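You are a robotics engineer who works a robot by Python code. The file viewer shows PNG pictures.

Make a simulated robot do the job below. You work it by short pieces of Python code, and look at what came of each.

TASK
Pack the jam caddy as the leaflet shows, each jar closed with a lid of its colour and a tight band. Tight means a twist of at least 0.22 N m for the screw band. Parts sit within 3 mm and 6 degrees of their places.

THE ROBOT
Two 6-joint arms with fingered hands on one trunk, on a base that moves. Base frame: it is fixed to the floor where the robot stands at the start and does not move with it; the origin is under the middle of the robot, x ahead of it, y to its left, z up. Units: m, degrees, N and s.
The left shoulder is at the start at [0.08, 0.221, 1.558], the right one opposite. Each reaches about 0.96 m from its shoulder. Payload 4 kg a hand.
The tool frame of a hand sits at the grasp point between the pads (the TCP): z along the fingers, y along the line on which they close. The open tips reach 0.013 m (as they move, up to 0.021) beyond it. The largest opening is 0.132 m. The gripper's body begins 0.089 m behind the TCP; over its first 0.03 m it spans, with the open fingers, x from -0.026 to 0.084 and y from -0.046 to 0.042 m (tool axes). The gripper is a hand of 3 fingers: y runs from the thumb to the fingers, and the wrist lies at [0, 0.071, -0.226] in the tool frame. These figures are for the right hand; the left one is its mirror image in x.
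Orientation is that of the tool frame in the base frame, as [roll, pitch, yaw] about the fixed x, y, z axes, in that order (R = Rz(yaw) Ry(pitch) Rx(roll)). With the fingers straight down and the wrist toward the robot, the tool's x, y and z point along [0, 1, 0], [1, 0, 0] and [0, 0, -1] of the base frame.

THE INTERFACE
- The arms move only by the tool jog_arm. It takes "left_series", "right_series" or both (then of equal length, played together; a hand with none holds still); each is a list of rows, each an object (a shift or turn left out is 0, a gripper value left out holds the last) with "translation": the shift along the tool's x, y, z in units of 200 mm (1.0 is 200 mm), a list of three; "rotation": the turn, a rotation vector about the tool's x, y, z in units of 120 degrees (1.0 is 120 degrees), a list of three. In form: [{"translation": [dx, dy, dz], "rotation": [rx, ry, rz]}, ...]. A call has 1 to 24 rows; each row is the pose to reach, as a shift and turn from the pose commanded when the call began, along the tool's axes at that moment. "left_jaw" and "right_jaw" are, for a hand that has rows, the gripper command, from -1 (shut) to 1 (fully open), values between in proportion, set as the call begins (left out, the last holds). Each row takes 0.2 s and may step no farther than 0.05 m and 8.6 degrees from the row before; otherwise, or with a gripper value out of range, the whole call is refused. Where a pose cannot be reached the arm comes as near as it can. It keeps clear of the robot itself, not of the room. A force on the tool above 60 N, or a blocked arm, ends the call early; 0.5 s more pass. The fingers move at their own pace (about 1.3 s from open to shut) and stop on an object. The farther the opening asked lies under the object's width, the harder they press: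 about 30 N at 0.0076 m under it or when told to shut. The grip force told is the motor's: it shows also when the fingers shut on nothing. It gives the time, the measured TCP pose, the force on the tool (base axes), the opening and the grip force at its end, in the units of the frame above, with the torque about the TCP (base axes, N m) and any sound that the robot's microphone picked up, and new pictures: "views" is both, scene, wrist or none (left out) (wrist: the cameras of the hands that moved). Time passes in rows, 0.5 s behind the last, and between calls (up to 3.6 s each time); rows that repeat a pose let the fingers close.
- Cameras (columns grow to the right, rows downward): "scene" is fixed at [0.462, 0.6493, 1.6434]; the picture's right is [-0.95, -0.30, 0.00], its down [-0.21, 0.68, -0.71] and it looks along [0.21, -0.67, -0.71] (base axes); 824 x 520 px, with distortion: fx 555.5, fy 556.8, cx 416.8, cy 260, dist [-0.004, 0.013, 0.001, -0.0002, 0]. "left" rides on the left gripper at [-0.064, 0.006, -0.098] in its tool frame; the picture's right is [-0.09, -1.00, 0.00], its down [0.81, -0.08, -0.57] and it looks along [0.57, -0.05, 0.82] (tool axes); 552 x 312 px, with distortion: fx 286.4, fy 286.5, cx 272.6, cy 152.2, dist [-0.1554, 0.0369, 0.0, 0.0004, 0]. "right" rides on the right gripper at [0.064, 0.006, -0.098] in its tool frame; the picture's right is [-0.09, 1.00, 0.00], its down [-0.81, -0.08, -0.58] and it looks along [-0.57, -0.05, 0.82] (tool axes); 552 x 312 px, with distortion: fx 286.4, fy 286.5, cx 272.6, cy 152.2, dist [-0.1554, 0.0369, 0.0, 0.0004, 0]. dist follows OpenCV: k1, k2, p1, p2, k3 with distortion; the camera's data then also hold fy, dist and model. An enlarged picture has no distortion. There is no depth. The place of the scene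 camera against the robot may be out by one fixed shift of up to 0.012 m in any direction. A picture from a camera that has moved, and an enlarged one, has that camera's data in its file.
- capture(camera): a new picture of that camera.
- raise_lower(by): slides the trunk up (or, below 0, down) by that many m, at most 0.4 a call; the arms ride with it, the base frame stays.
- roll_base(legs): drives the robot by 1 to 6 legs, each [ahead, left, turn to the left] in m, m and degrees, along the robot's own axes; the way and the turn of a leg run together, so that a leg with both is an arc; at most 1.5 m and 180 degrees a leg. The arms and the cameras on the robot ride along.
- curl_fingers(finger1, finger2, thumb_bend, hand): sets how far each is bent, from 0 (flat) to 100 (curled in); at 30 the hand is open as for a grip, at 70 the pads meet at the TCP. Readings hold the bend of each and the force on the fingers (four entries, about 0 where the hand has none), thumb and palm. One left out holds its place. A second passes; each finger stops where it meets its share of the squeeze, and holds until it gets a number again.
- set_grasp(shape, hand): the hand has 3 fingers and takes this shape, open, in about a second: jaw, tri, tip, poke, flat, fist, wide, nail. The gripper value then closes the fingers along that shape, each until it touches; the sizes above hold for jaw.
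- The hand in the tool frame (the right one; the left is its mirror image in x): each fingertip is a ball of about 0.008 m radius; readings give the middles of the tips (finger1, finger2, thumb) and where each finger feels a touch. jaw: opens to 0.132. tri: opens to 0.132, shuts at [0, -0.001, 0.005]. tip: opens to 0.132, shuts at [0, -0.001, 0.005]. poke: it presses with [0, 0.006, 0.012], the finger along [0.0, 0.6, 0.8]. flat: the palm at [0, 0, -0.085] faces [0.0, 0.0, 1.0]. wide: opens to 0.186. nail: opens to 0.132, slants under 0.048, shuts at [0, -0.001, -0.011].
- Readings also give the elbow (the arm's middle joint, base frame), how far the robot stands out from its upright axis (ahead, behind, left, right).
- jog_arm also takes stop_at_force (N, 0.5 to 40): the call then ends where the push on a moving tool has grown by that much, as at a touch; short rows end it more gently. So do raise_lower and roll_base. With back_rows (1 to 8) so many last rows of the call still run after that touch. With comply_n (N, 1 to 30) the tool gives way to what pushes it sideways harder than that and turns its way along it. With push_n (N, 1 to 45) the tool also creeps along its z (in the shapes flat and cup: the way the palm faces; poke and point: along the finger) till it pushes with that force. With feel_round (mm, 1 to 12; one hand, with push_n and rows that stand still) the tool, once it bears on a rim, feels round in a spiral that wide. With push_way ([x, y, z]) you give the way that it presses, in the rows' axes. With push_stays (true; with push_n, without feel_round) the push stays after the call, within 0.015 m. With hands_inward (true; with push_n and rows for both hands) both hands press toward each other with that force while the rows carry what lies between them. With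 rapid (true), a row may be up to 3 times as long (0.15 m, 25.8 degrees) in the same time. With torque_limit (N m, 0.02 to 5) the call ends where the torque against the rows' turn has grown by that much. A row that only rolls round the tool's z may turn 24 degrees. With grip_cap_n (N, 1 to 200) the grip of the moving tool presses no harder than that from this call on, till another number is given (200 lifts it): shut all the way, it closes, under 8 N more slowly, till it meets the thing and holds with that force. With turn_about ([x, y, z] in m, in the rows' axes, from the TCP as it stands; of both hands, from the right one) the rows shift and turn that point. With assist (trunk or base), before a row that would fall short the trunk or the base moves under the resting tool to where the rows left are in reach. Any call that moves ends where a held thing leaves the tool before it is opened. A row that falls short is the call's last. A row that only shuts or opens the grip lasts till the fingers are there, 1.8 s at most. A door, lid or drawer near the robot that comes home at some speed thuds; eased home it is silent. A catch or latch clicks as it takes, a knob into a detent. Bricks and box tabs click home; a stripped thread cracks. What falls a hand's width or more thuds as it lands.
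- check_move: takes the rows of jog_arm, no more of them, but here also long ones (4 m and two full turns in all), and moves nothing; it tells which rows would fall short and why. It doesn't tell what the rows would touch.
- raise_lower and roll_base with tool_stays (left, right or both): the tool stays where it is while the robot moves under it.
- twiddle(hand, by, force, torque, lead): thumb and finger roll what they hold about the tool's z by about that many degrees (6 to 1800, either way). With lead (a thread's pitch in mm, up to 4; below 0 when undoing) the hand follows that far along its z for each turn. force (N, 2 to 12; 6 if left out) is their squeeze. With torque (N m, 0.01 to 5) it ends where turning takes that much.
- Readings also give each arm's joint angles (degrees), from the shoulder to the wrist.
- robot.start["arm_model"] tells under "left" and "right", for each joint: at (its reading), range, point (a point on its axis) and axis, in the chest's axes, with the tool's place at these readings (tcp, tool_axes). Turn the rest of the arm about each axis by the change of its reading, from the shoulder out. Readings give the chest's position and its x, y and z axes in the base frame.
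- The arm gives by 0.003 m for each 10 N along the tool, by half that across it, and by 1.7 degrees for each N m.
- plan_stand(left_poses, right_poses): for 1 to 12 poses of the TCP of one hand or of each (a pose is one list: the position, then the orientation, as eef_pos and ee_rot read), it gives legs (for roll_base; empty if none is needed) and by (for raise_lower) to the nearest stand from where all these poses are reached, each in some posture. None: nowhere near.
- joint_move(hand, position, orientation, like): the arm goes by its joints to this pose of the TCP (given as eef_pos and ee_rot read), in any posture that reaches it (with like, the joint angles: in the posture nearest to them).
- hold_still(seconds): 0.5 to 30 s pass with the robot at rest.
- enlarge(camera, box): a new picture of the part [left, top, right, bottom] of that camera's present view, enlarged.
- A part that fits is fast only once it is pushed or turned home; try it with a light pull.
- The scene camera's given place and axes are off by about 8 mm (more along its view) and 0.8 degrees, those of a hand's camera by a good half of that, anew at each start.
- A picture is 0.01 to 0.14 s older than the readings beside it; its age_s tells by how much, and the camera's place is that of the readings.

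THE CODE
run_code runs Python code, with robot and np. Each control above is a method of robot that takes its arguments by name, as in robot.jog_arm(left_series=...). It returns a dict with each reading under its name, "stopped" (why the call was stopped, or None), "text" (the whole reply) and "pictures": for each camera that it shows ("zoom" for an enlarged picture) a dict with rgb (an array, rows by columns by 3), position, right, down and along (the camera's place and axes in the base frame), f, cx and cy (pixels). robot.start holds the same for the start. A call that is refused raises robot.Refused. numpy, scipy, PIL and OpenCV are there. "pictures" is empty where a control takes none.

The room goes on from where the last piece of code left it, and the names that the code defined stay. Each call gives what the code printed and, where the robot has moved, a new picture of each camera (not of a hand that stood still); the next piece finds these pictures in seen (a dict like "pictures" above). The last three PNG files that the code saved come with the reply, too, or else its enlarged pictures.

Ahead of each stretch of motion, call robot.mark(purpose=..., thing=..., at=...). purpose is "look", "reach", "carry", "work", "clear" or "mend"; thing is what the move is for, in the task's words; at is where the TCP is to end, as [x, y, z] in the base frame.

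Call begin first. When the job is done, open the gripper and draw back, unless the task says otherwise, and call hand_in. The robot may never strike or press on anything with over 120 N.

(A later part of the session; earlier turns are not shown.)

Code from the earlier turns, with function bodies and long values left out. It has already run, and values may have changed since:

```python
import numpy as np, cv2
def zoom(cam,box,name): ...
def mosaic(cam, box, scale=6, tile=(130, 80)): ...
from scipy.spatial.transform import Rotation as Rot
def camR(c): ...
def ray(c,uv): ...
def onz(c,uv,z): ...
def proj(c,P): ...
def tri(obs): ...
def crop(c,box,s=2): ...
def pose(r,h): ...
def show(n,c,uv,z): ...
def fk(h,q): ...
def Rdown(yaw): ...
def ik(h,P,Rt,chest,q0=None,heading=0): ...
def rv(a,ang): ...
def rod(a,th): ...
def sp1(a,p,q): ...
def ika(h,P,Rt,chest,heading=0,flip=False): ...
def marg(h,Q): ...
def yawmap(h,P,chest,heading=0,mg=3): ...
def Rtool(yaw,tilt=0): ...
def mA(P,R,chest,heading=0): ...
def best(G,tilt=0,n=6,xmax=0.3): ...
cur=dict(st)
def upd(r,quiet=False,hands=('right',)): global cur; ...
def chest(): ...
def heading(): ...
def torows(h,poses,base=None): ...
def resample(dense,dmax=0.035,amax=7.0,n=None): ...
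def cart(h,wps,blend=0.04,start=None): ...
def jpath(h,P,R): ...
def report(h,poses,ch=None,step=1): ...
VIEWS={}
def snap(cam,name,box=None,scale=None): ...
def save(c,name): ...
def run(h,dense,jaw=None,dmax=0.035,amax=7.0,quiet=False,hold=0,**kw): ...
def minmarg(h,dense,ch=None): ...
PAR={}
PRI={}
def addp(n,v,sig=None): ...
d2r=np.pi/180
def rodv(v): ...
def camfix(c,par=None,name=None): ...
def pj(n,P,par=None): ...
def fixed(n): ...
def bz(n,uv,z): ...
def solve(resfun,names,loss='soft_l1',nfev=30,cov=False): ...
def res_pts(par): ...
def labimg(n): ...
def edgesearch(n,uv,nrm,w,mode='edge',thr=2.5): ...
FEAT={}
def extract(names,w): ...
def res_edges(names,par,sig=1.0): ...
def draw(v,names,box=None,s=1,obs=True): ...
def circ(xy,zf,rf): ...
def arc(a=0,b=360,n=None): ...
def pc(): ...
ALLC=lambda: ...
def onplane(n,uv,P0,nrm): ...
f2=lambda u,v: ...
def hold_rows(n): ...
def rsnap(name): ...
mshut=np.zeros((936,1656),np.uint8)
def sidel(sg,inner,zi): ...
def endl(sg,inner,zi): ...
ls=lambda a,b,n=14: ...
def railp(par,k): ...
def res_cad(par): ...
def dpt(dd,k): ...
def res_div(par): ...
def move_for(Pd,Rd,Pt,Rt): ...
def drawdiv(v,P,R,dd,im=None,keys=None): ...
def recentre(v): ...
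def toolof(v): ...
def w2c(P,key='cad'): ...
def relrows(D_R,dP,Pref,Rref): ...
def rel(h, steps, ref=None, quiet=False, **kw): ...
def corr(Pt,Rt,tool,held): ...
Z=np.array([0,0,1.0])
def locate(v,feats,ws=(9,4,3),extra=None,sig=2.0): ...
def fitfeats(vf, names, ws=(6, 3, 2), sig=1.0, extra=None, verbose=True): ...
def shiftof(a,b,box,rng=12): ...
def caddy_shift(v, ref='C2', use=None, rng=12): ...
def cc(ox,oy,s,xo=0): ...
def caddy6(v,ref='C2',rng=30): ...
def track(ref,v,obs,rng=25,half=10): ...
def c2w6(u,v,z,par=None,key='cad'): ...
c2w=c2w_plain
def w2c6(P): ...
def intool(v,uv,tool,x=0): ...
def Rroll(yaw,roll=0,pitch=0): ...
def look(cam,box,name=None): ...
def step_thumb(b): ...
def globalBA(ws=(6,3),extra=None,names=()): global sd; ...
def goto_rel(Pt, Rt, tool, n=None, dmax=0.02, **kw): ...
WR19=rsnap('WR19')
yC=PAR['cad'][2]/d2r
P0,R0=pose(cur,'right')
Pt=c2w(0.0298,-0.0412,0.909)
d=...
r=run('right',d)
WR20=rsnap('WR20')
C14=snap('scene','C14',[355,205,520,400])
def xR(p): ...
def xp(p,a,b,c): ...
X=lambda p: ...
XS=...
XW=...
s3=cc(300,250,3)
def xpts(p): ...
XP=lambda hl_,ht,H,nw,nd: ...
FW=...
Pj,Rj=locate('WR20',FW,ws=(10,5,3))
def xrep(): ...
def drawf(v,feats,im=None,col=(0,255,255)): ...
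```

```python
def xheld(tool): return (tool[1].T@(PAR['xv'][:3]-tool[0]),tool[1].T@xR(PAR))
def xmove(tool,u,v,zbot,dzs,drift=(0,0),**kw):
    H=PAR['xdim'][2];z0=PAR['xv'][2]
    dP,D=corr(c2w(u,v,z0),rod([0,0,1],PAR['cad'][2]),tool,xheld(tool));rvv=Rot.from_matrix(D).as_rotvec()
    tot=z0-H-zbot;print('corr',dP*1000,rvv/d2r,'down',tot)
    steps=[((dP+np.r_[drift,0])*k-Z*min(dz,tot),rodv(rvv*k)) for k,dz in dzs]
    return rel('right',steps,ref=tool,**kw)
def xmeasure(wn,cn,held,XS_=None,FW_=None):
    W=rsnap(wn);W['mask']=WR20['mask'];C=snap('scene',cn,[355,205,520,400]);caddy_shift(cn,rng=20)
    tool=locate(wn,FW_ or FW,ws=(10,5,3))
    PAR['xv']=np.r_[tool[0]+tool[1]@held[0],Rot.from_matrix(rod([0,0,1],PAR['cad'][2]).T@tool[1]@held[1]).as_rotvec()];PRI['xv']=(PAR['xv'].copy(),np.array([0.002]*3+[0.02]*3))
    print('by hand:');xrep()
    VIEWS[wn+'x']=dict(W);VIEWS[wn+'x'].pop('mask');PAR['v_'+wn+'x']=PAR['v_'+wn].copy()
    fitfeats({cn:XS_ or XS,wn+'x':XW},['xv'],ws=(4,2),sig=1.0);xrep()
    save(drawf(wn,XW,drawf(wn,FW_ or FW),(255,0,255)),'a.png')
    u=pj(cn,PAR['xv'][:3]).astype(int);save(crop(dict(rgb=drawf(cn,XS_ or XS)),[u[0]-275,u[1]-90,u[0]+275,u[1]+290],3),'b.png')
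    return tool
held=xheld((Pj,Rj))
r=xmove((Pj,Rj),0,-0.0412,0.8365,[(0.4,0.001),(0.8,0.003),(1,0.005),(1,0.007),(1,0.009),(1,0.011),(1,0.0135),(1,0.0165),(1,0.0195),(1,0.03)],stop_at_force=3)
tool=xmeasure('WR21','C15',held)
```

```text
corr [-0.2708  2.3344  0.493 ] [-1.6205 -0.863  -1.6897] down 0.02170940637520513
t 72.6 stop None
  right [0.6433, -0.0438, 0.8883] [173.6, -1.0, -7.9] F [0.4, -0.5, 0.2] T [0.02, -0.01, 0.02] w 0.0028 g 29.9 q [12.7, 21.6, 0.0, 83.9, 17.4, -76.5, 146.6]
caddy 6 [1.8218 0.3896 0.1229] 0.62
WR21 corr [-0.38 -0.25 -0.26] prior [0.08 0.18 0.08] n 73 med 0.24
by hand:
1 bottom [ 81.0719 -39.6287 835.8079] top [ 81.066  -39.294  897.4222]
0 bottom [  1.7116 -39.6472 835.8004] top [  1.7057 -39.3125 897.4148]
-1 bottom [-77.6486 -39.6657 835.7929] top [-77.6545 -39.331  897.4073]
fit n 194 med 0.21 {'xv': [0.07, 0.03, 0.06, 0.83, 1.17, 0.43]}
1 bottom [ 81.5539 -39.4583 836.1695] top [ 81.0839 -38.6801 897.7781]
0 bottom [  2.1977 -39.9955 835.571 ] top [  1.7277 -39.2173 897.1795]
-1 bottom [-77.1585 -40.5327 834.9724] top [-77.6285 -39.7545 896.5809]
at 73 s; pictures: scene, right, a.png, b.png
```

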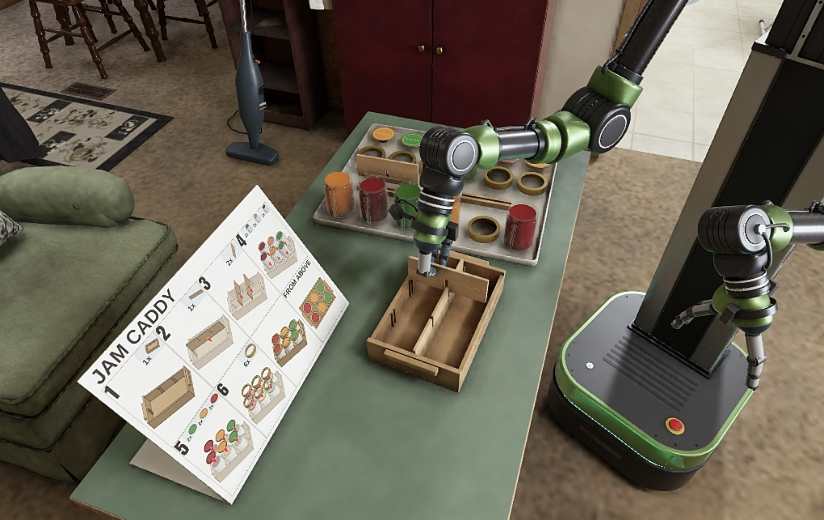

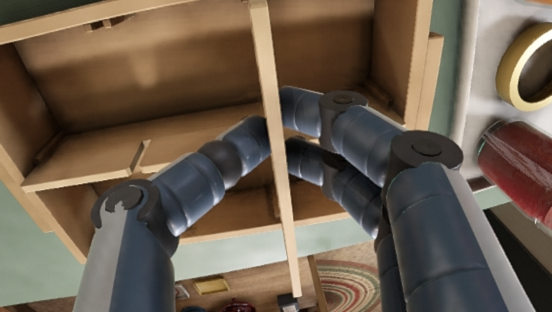

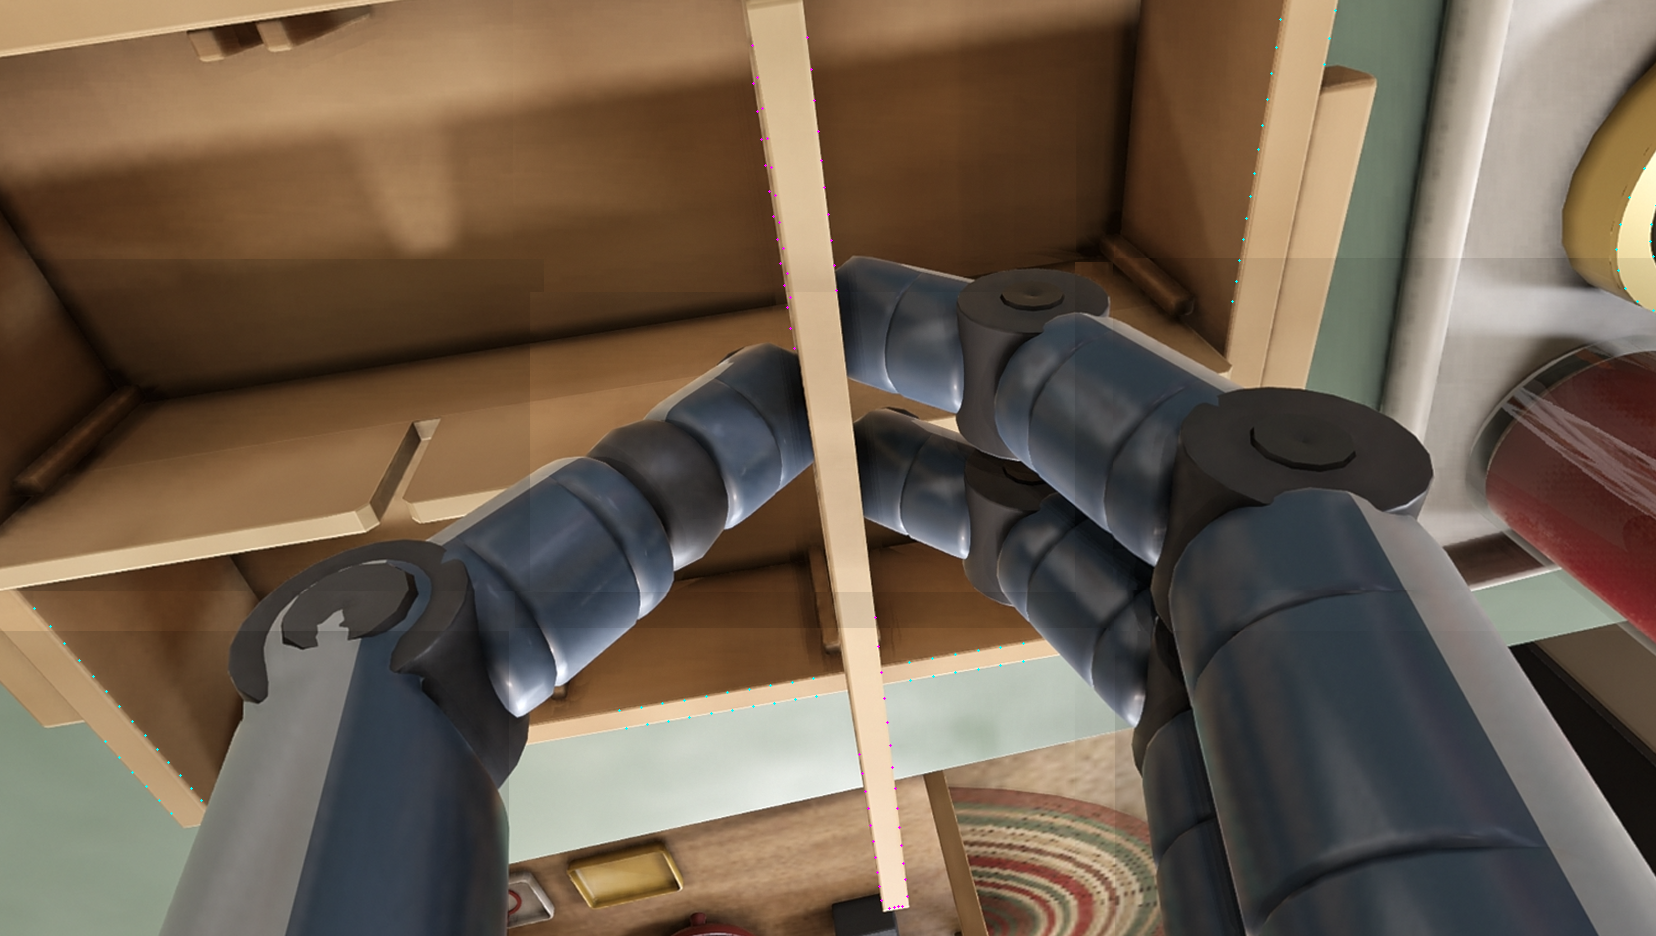

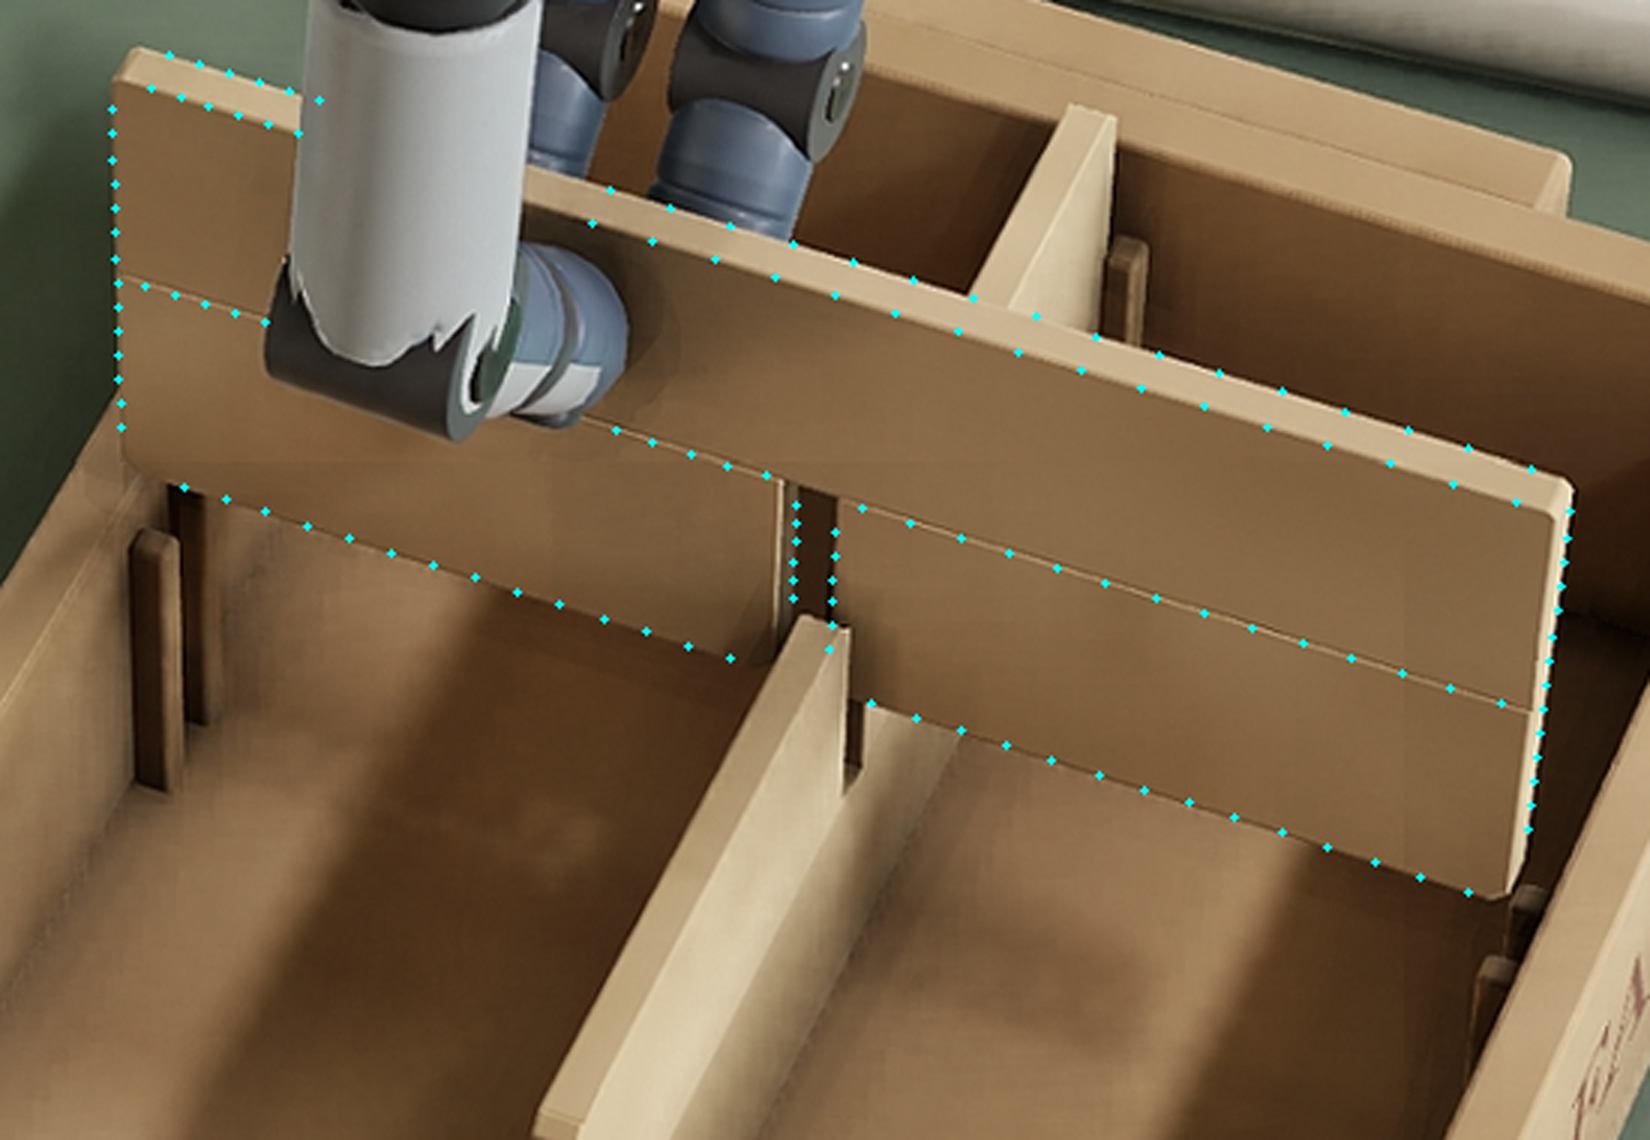

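```python
held=xheld(tool)
r=xmove(tool,0,-0.0412,0.8285,[(0.6,0.0),(1,0.0005),(1,0.0015),(1,0.003),(1,0.0045),(1,0.006),(1,0.03)],stop_at_force=3)
XS2=dict(XS);XS2.pop('xnF');XS2.pop('xnN');XS2['xbF']=np.r_[ls(0.02,0.068,12),ls(-0.065,-0.012,12)]
tool=xmeasure('WR22','C16',held,XS2)
```

```text
corr [-2.0176 -1.8383 -0.2151] [ 0.7689  0.3515 -0.3851] down 0.007064245473739961
t 74.5 stop None
  right [0.6398, -0.0466, 0.8793] [174.3, -0.5, -8.2] F [-0.3, -0.3, -0.2] T [-0.02, 0.01, -0.01] w 0.0025 g 29.3 q [12.9, 20.6, 0.0, 84.0, 18.1, -75.2, 146.6]
caddy 6 [1.8319 0.3887 0.1234] 0.62
WR22 corr [0.19 0.51 0.01] prior [ 0.22  0.36 -0.52] n 64 med 0.25
by hand:
1 bottom [ 78.311  -41.7219 828.19  ] top [ 78.313  -41.7409 889.8053]
0 bottom [ -1.0492 -41.7844 828.1926] top [ -1.0472 -41.8034 889.8078]
-1 bottom [-80.4094 -41.8469 828.1951] top [-80.4074 -41.8659 889.8104]
fit n 175 med 0.2 {'xv': [0.08, 0.03, 0.06, 0.84, 1.22, 0.42]}
1 bottom [ 78.6162 -41.5465 828.1235] top [ 78.4432 -41.2264 889.7377]
0 bottom [ -0.7429 -41.9134 827.9027] top [ -0.9158 -41.5934 889.5169]
-1 bottom [-80.102  -42.2804 827.6818] top [-80.2749 -41.9603 889.296 ]
at 74 s; pictures: scene, right, a.png, b.png
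```

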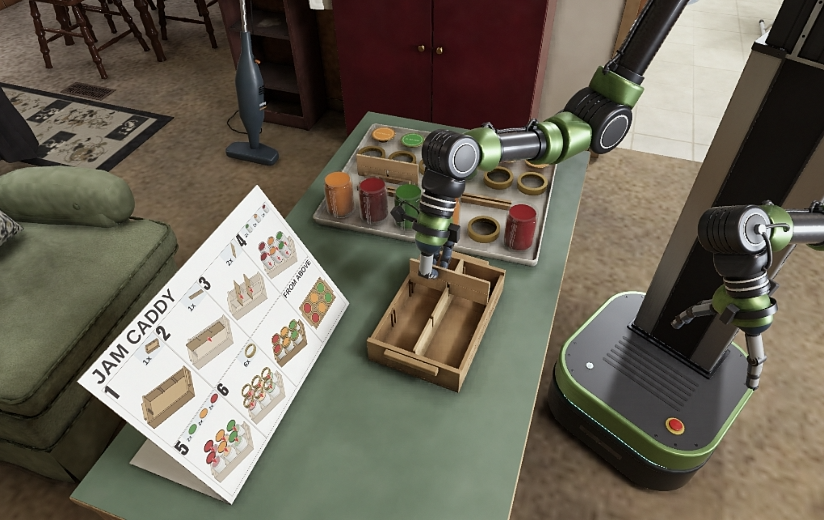

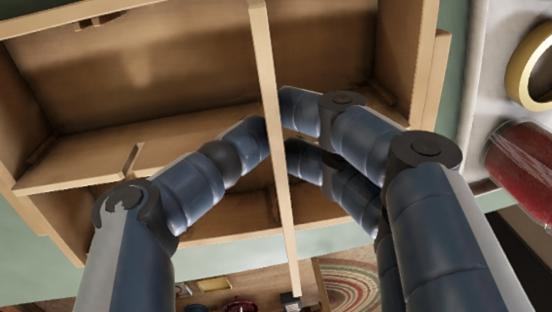

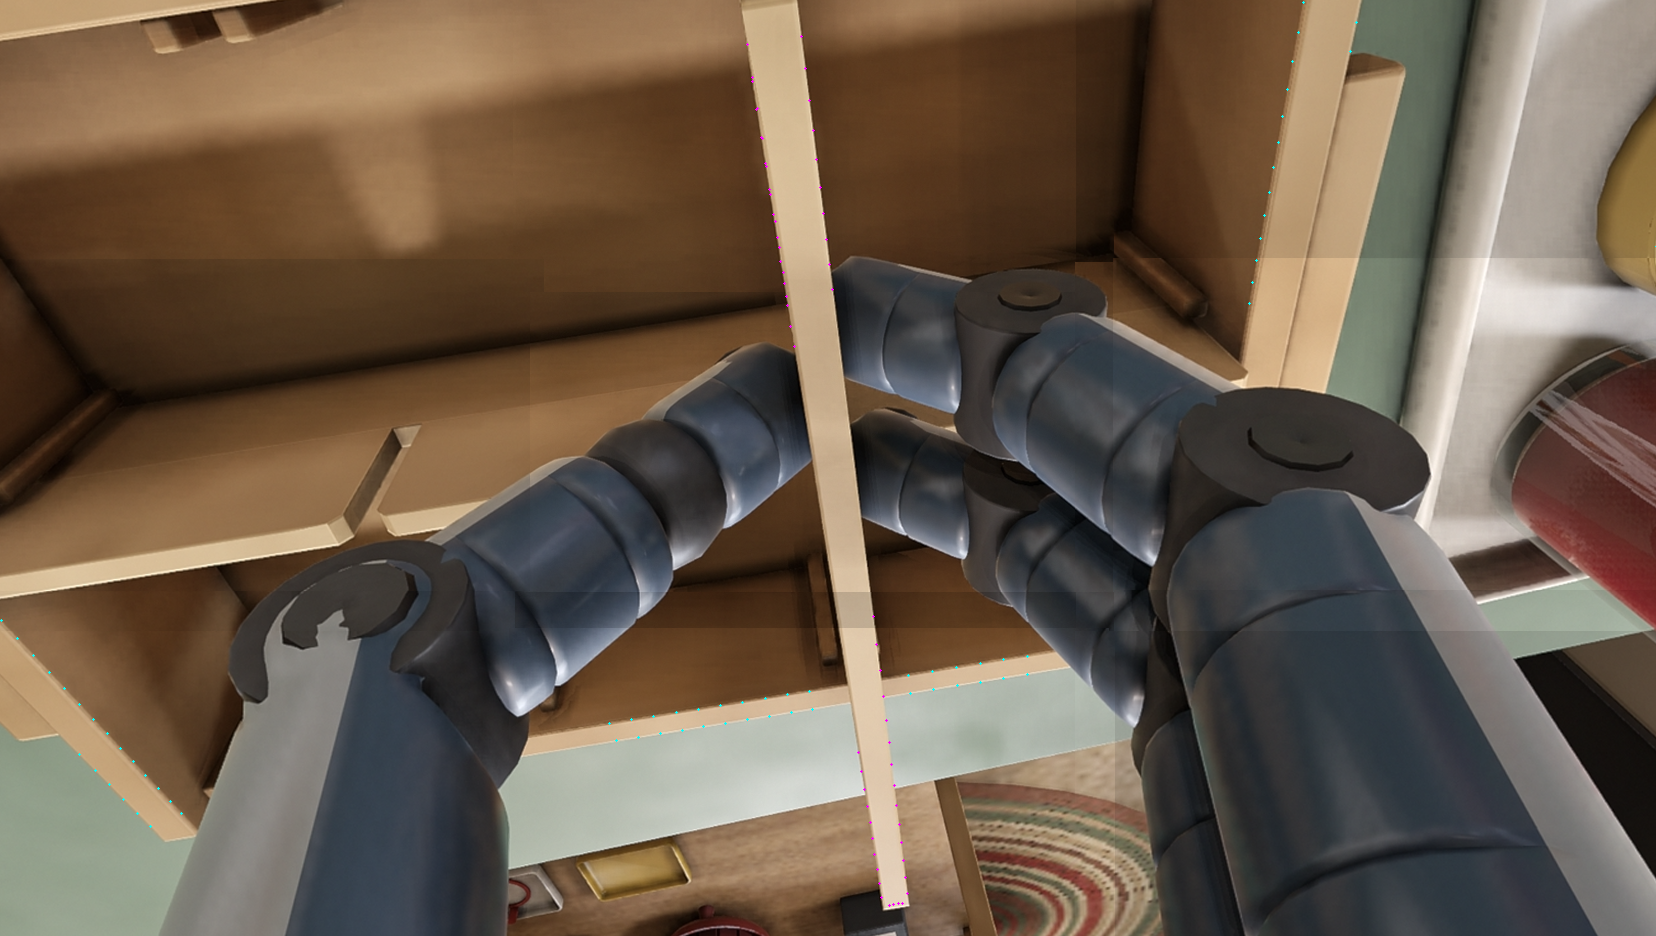

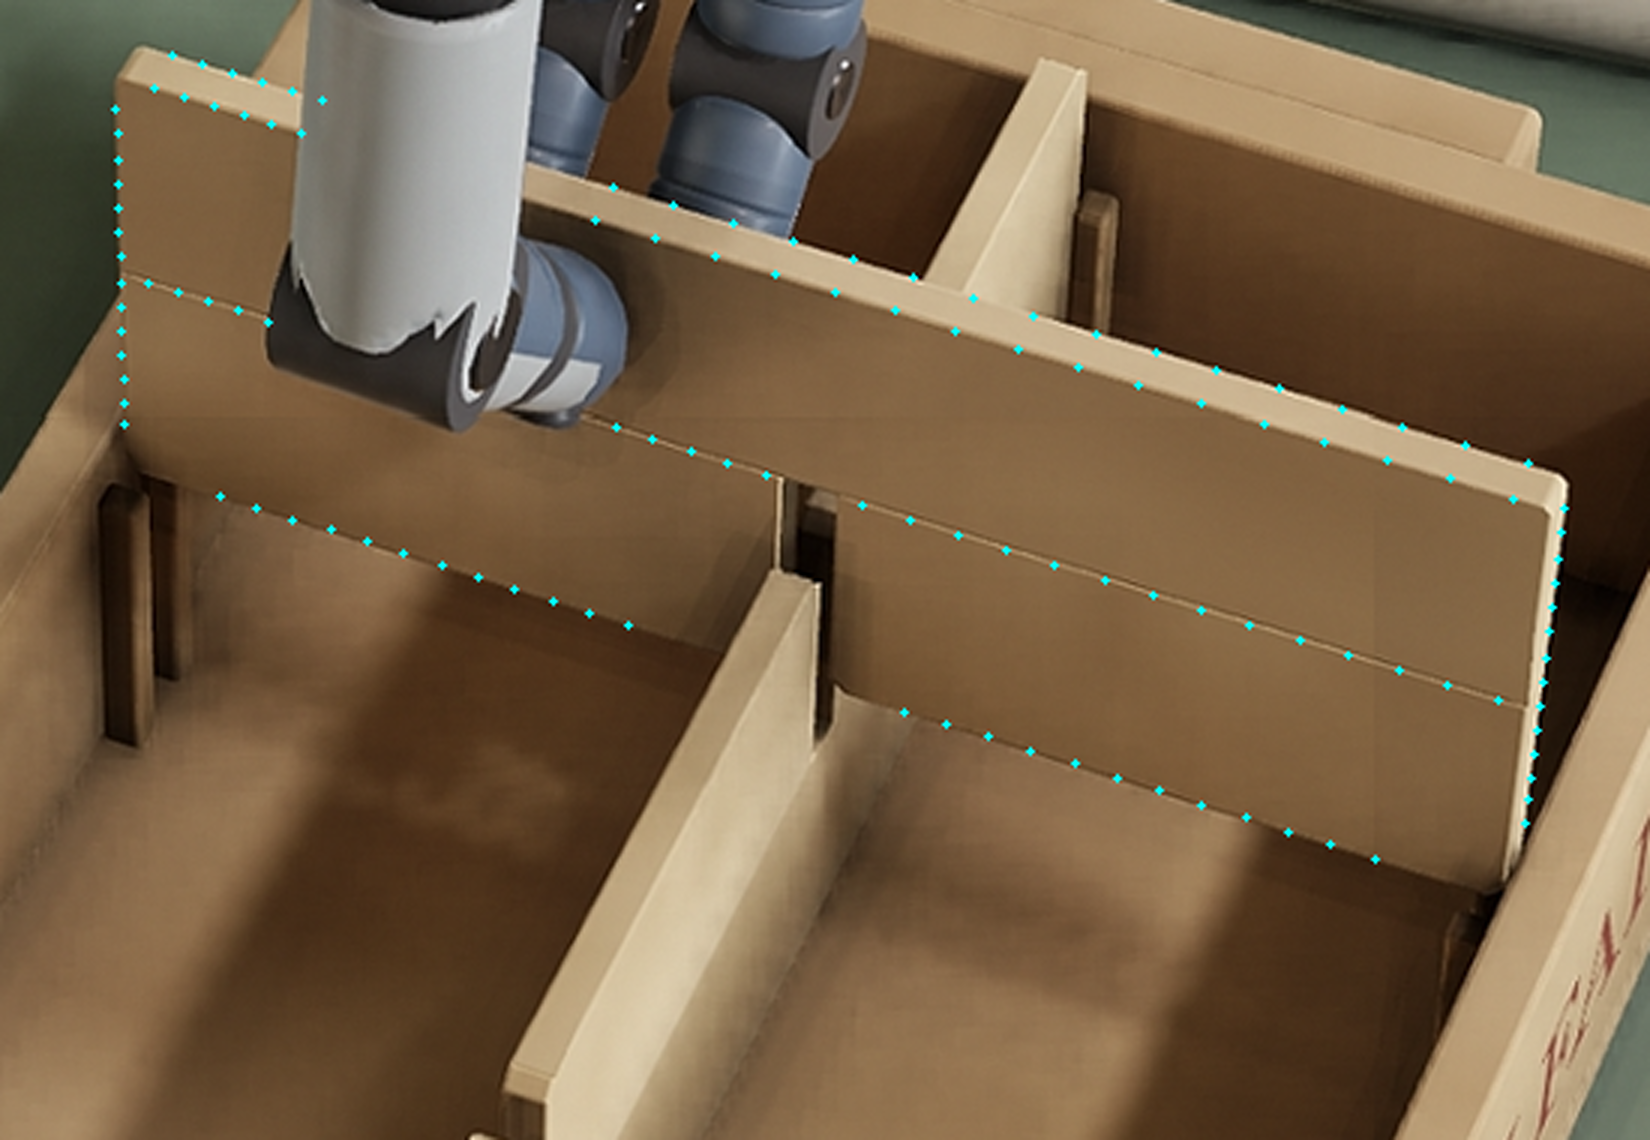

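```python
held=xheld(tool)
dP=c2w(0.0003,0.0004,0)-c2w(0,0,0);D=rod([0,0,1],-0.15*d2r)
r=rel('right',[(dP-Z*dz,D) for dz in (0.0,0.0005,0.0012,0.002,0.003,0.004,0.005,0.006)],ref=tool,stop_at_force=2.5)
XS2['xbF']=np.r_[ls(0.025,0.062,12),ls(-0.06,-0.012,12)];XS2['xeN']=ls(-0.045,-0.005);XS2['xeF']=ls(-0.04,-0.005)
tool=xmeasure('WR23','C17',held,XS2)
```

```text
t 76.7 stop stopped in row 8 (right hand): the force on the tool changed by as much as was asked; the commanded pose now lies on the row's line, as far along as the tool got
  right [0.6395, -0.0456, 0.8765] [174.3, -0.6, -8.1] F [-0.6, -0.6, 1.0] T [0.03, -0.03, 0.01] w 0.0023 g 30.2 q [12.8, 20.6, 0.0, 83.6, 18.1, -74.7, 146.4]
    ["stopped in row 8 (right hand): the force on the tool changed by as much as was asked; the commanded pose now lies on the row's line, as far along as the tool got"]
caddy 6 [1.8325 0.381  0.1213] 0.64
WR23 corr [ 0.48  0.1  -0.45] prior [ 0.08  0.33 -0.66] n 65 med 0.31
by hand:
1 bottom [ 78.9395 -40.7993 825.2375] top [ 78.6348 -40.457  886.8511]
0 bottom [ -0.4186 -41.2254 824.8475] top [ -0.7233 -40.8832 886.4611]
-1 bottom [-79.7768 -41.6516 824.4574] top [-80.0815 -41.3094 886.071 ]
fit n 177 med 0.16 {'xv': [0.07, 0.03, 0.06, 0.81, 1.23, 0.41]}
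1 bottom [ 80.2534 -39.9465 827.0252] top [ 78.094  -39.9755 888.6026]
0 bottom [  0.9498 -41.0616 824.2435] top [ -1.2097 -41.0907 885.8209]
-1 bottom [-78.3538 -42.1768 821.4619] top [-80.5133 -42.2058 883.0393]
at 77 s; pictures: scene, right, a.png, b.png
```

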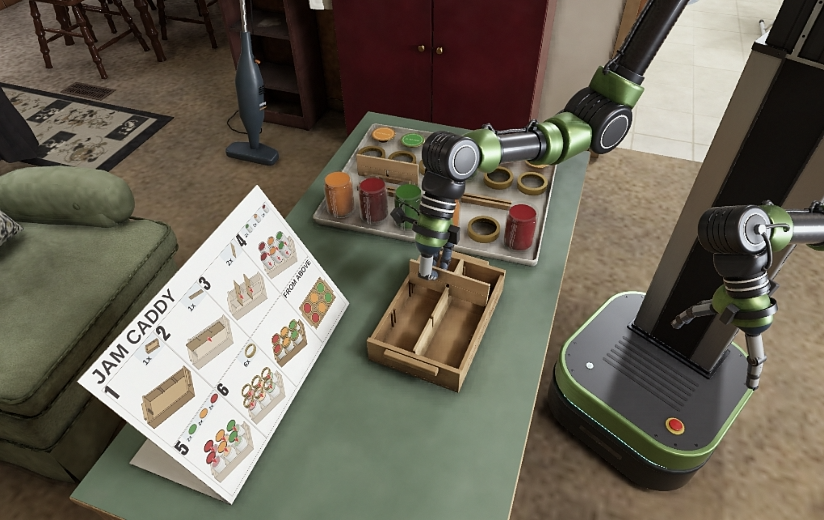

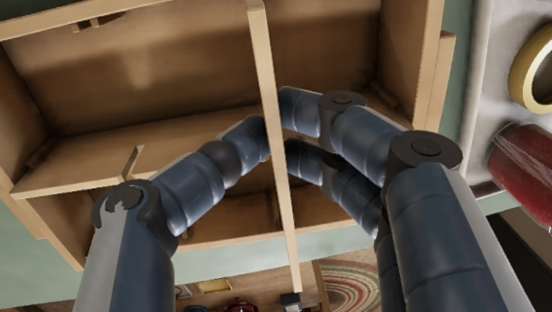

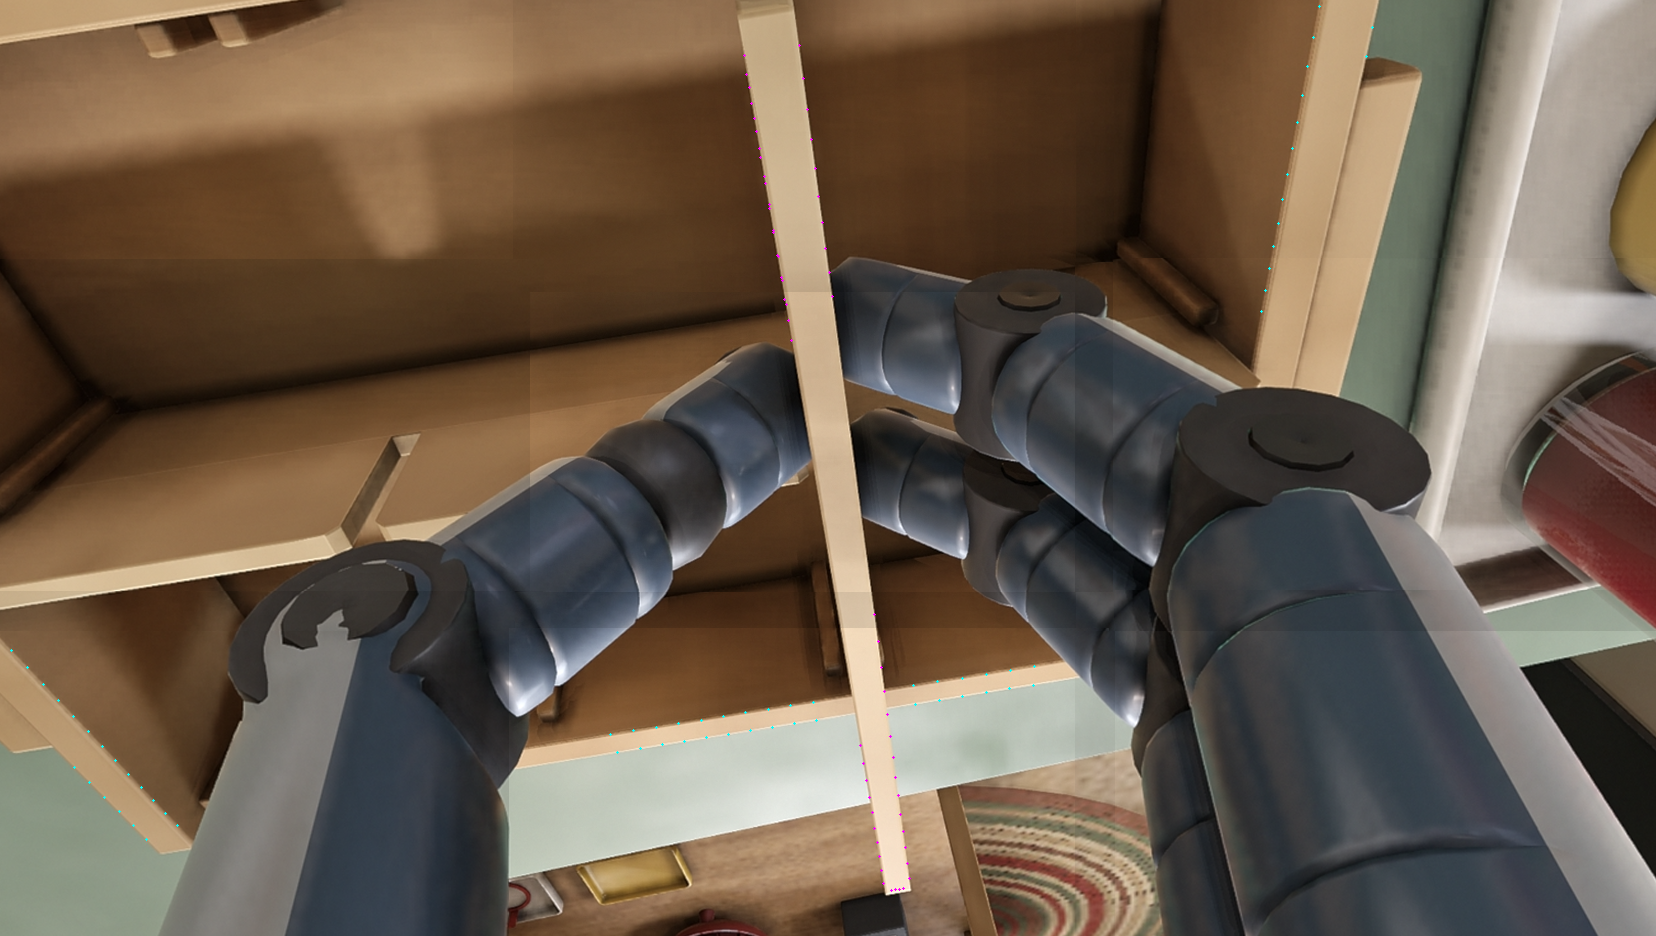

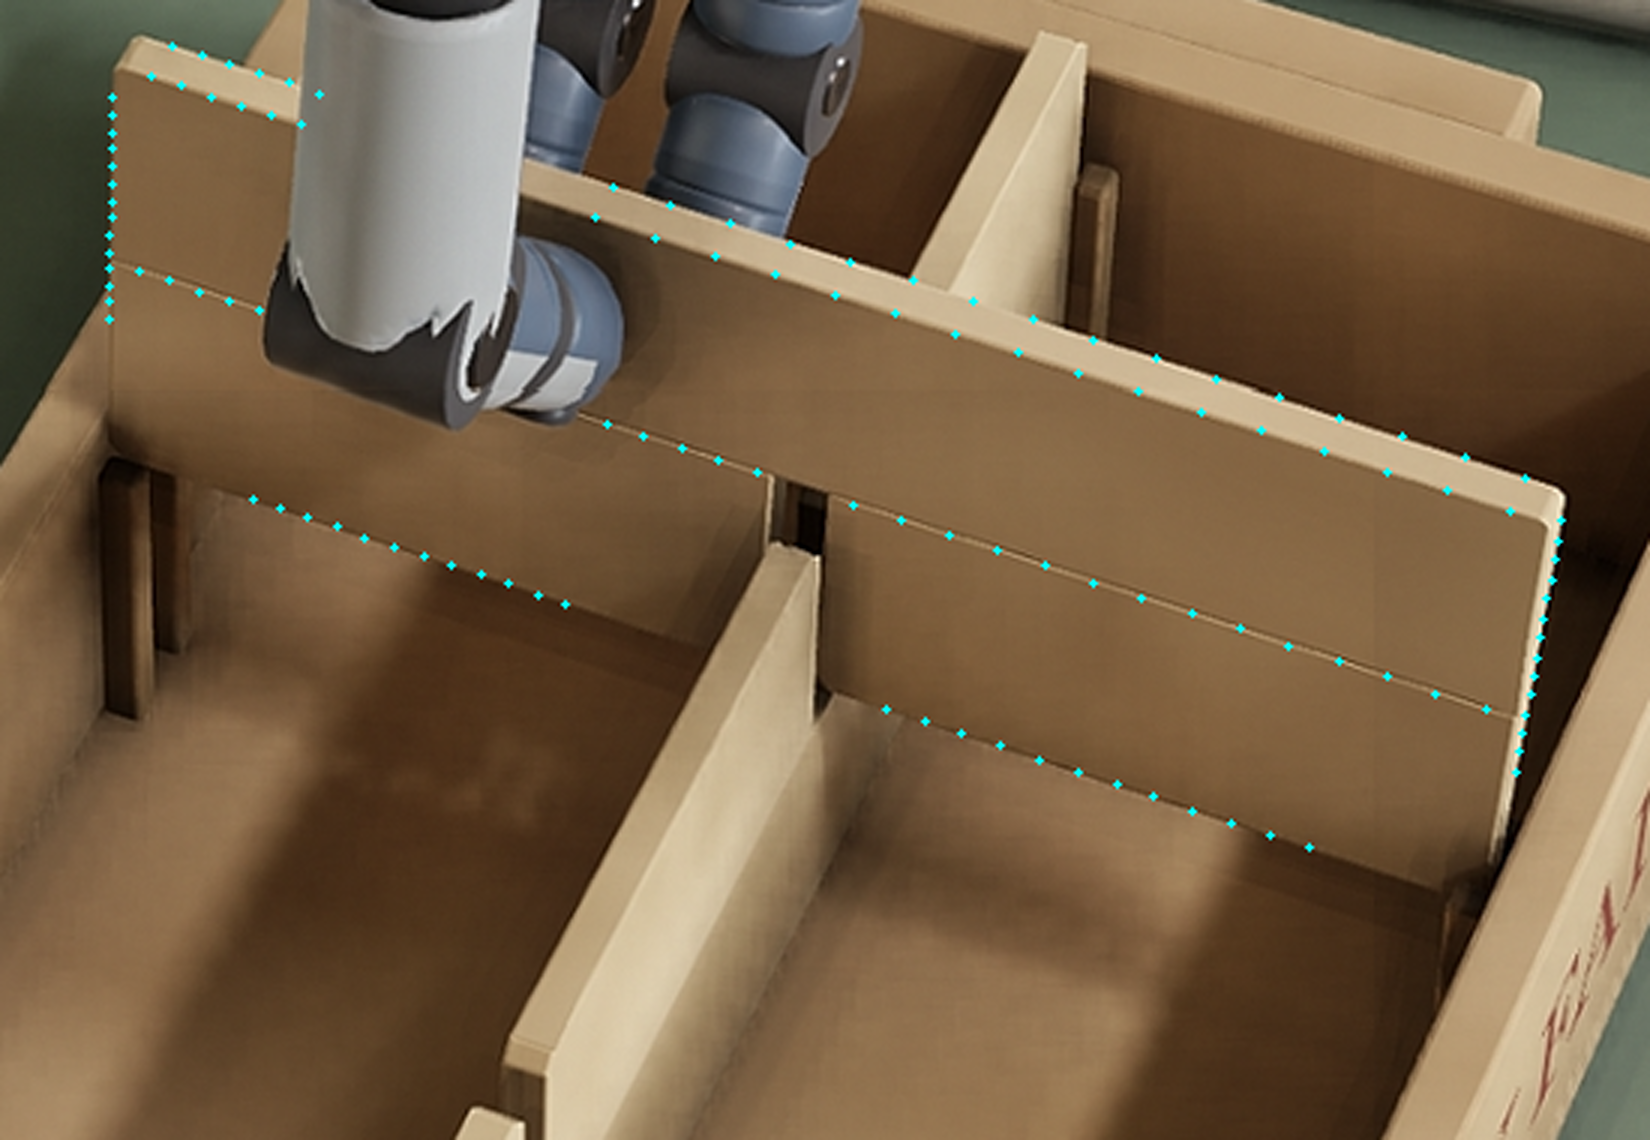

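```python
held=xheld(tool)
piv=xp(PAR,-PAR['xdim'][0],0,-PAR['xdim'][2]);vax=rod([0,0,1],PAR['cad'][2])@np.array([0,1.0,0])
steps=[]
for yw,pt,dz in [(0.15,0.1,0),(0.3,0.25,0),(0.42,0.45,0),(0.54,0.7,0),(0.64,1.0,0),(0.68,1.4,0),(0.68,1.8,0.0003),(0.68,2.0,0.001)]:
    D=rod([0,0,1],-yw*d2r)@rod(vax,pt*d2r);steps.append((piv+D@(tool[0]-piv)-tool[0]-Z*dz,D))
print(steps[-1][0])
robot.mark(purpose='work',thing='first cross divider: ease its far end into the slot',at=[float(x) for x in tool[0]+steps[-1][0]])
r=rel('right',steps,ref=tool,stop_at_force=4)
tool=xmeasure('WR24','C18',held,XS2)
```

```text
[ 0.0017 -0.0015 -0.0047]
t 78.3 stop stopped in row 6 (right hand): the force on the tool changed by as much as was asked; the commanded pose now lies on the row's line, as far along as the tool got
  right [0.6393, -0.0458, 0.8764] [174.5, -0.2, -9.1] F [-2.3, 1.2, 2.0] T [-0.01, -0.08, 0.02] w 0.0019 g 30.2 q [13.0, 20.6, 0.0, 83.4, 18.3, -74.6, 147.1]
    ["stopped in row 6 (right hand): the force on the tool changed by as much as was asked; the commanded pose now lies on the row's line, as far along as the tool got"]
caddy 6 [1.8489 0.4185 0.1185] 0.73
WR24 corr [-0.47 -0.2  -0.05] prior [-0.3   0.15 -0.33] n 63 med 0.28
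by hand:
1 bottom [ 79.3588 -40.9368 826.3145] top [ 77.7018 -41.1665 887.9071]
0 bottom [  0.0273 -40.8789 824.1805] top [ -1.6297 -41.1085 885.7731]
-1 bottom [-79.3043 -40.821  822.0465] top [-80.9613 -41.0506 883.6391]
fit n 173 med 0.26 {'xv': [0.07, 0.02, 0.07, 1.18, 1.17, 0.41]}
1 bottom [ 80.1208 -39.8125 826.9407] top [ 77.7895 -40.0487 888.5114]
0 bottom [  0.8221 -40.6634 823.9348] top [ -1.5093 -40.8996 885.5055]
-1 bottom [-78.4767 -41.5144 820.929 ] top [-80.808  -41.7506 882.4997]
at 78 s; pictures: scene, a.png, b.png
```

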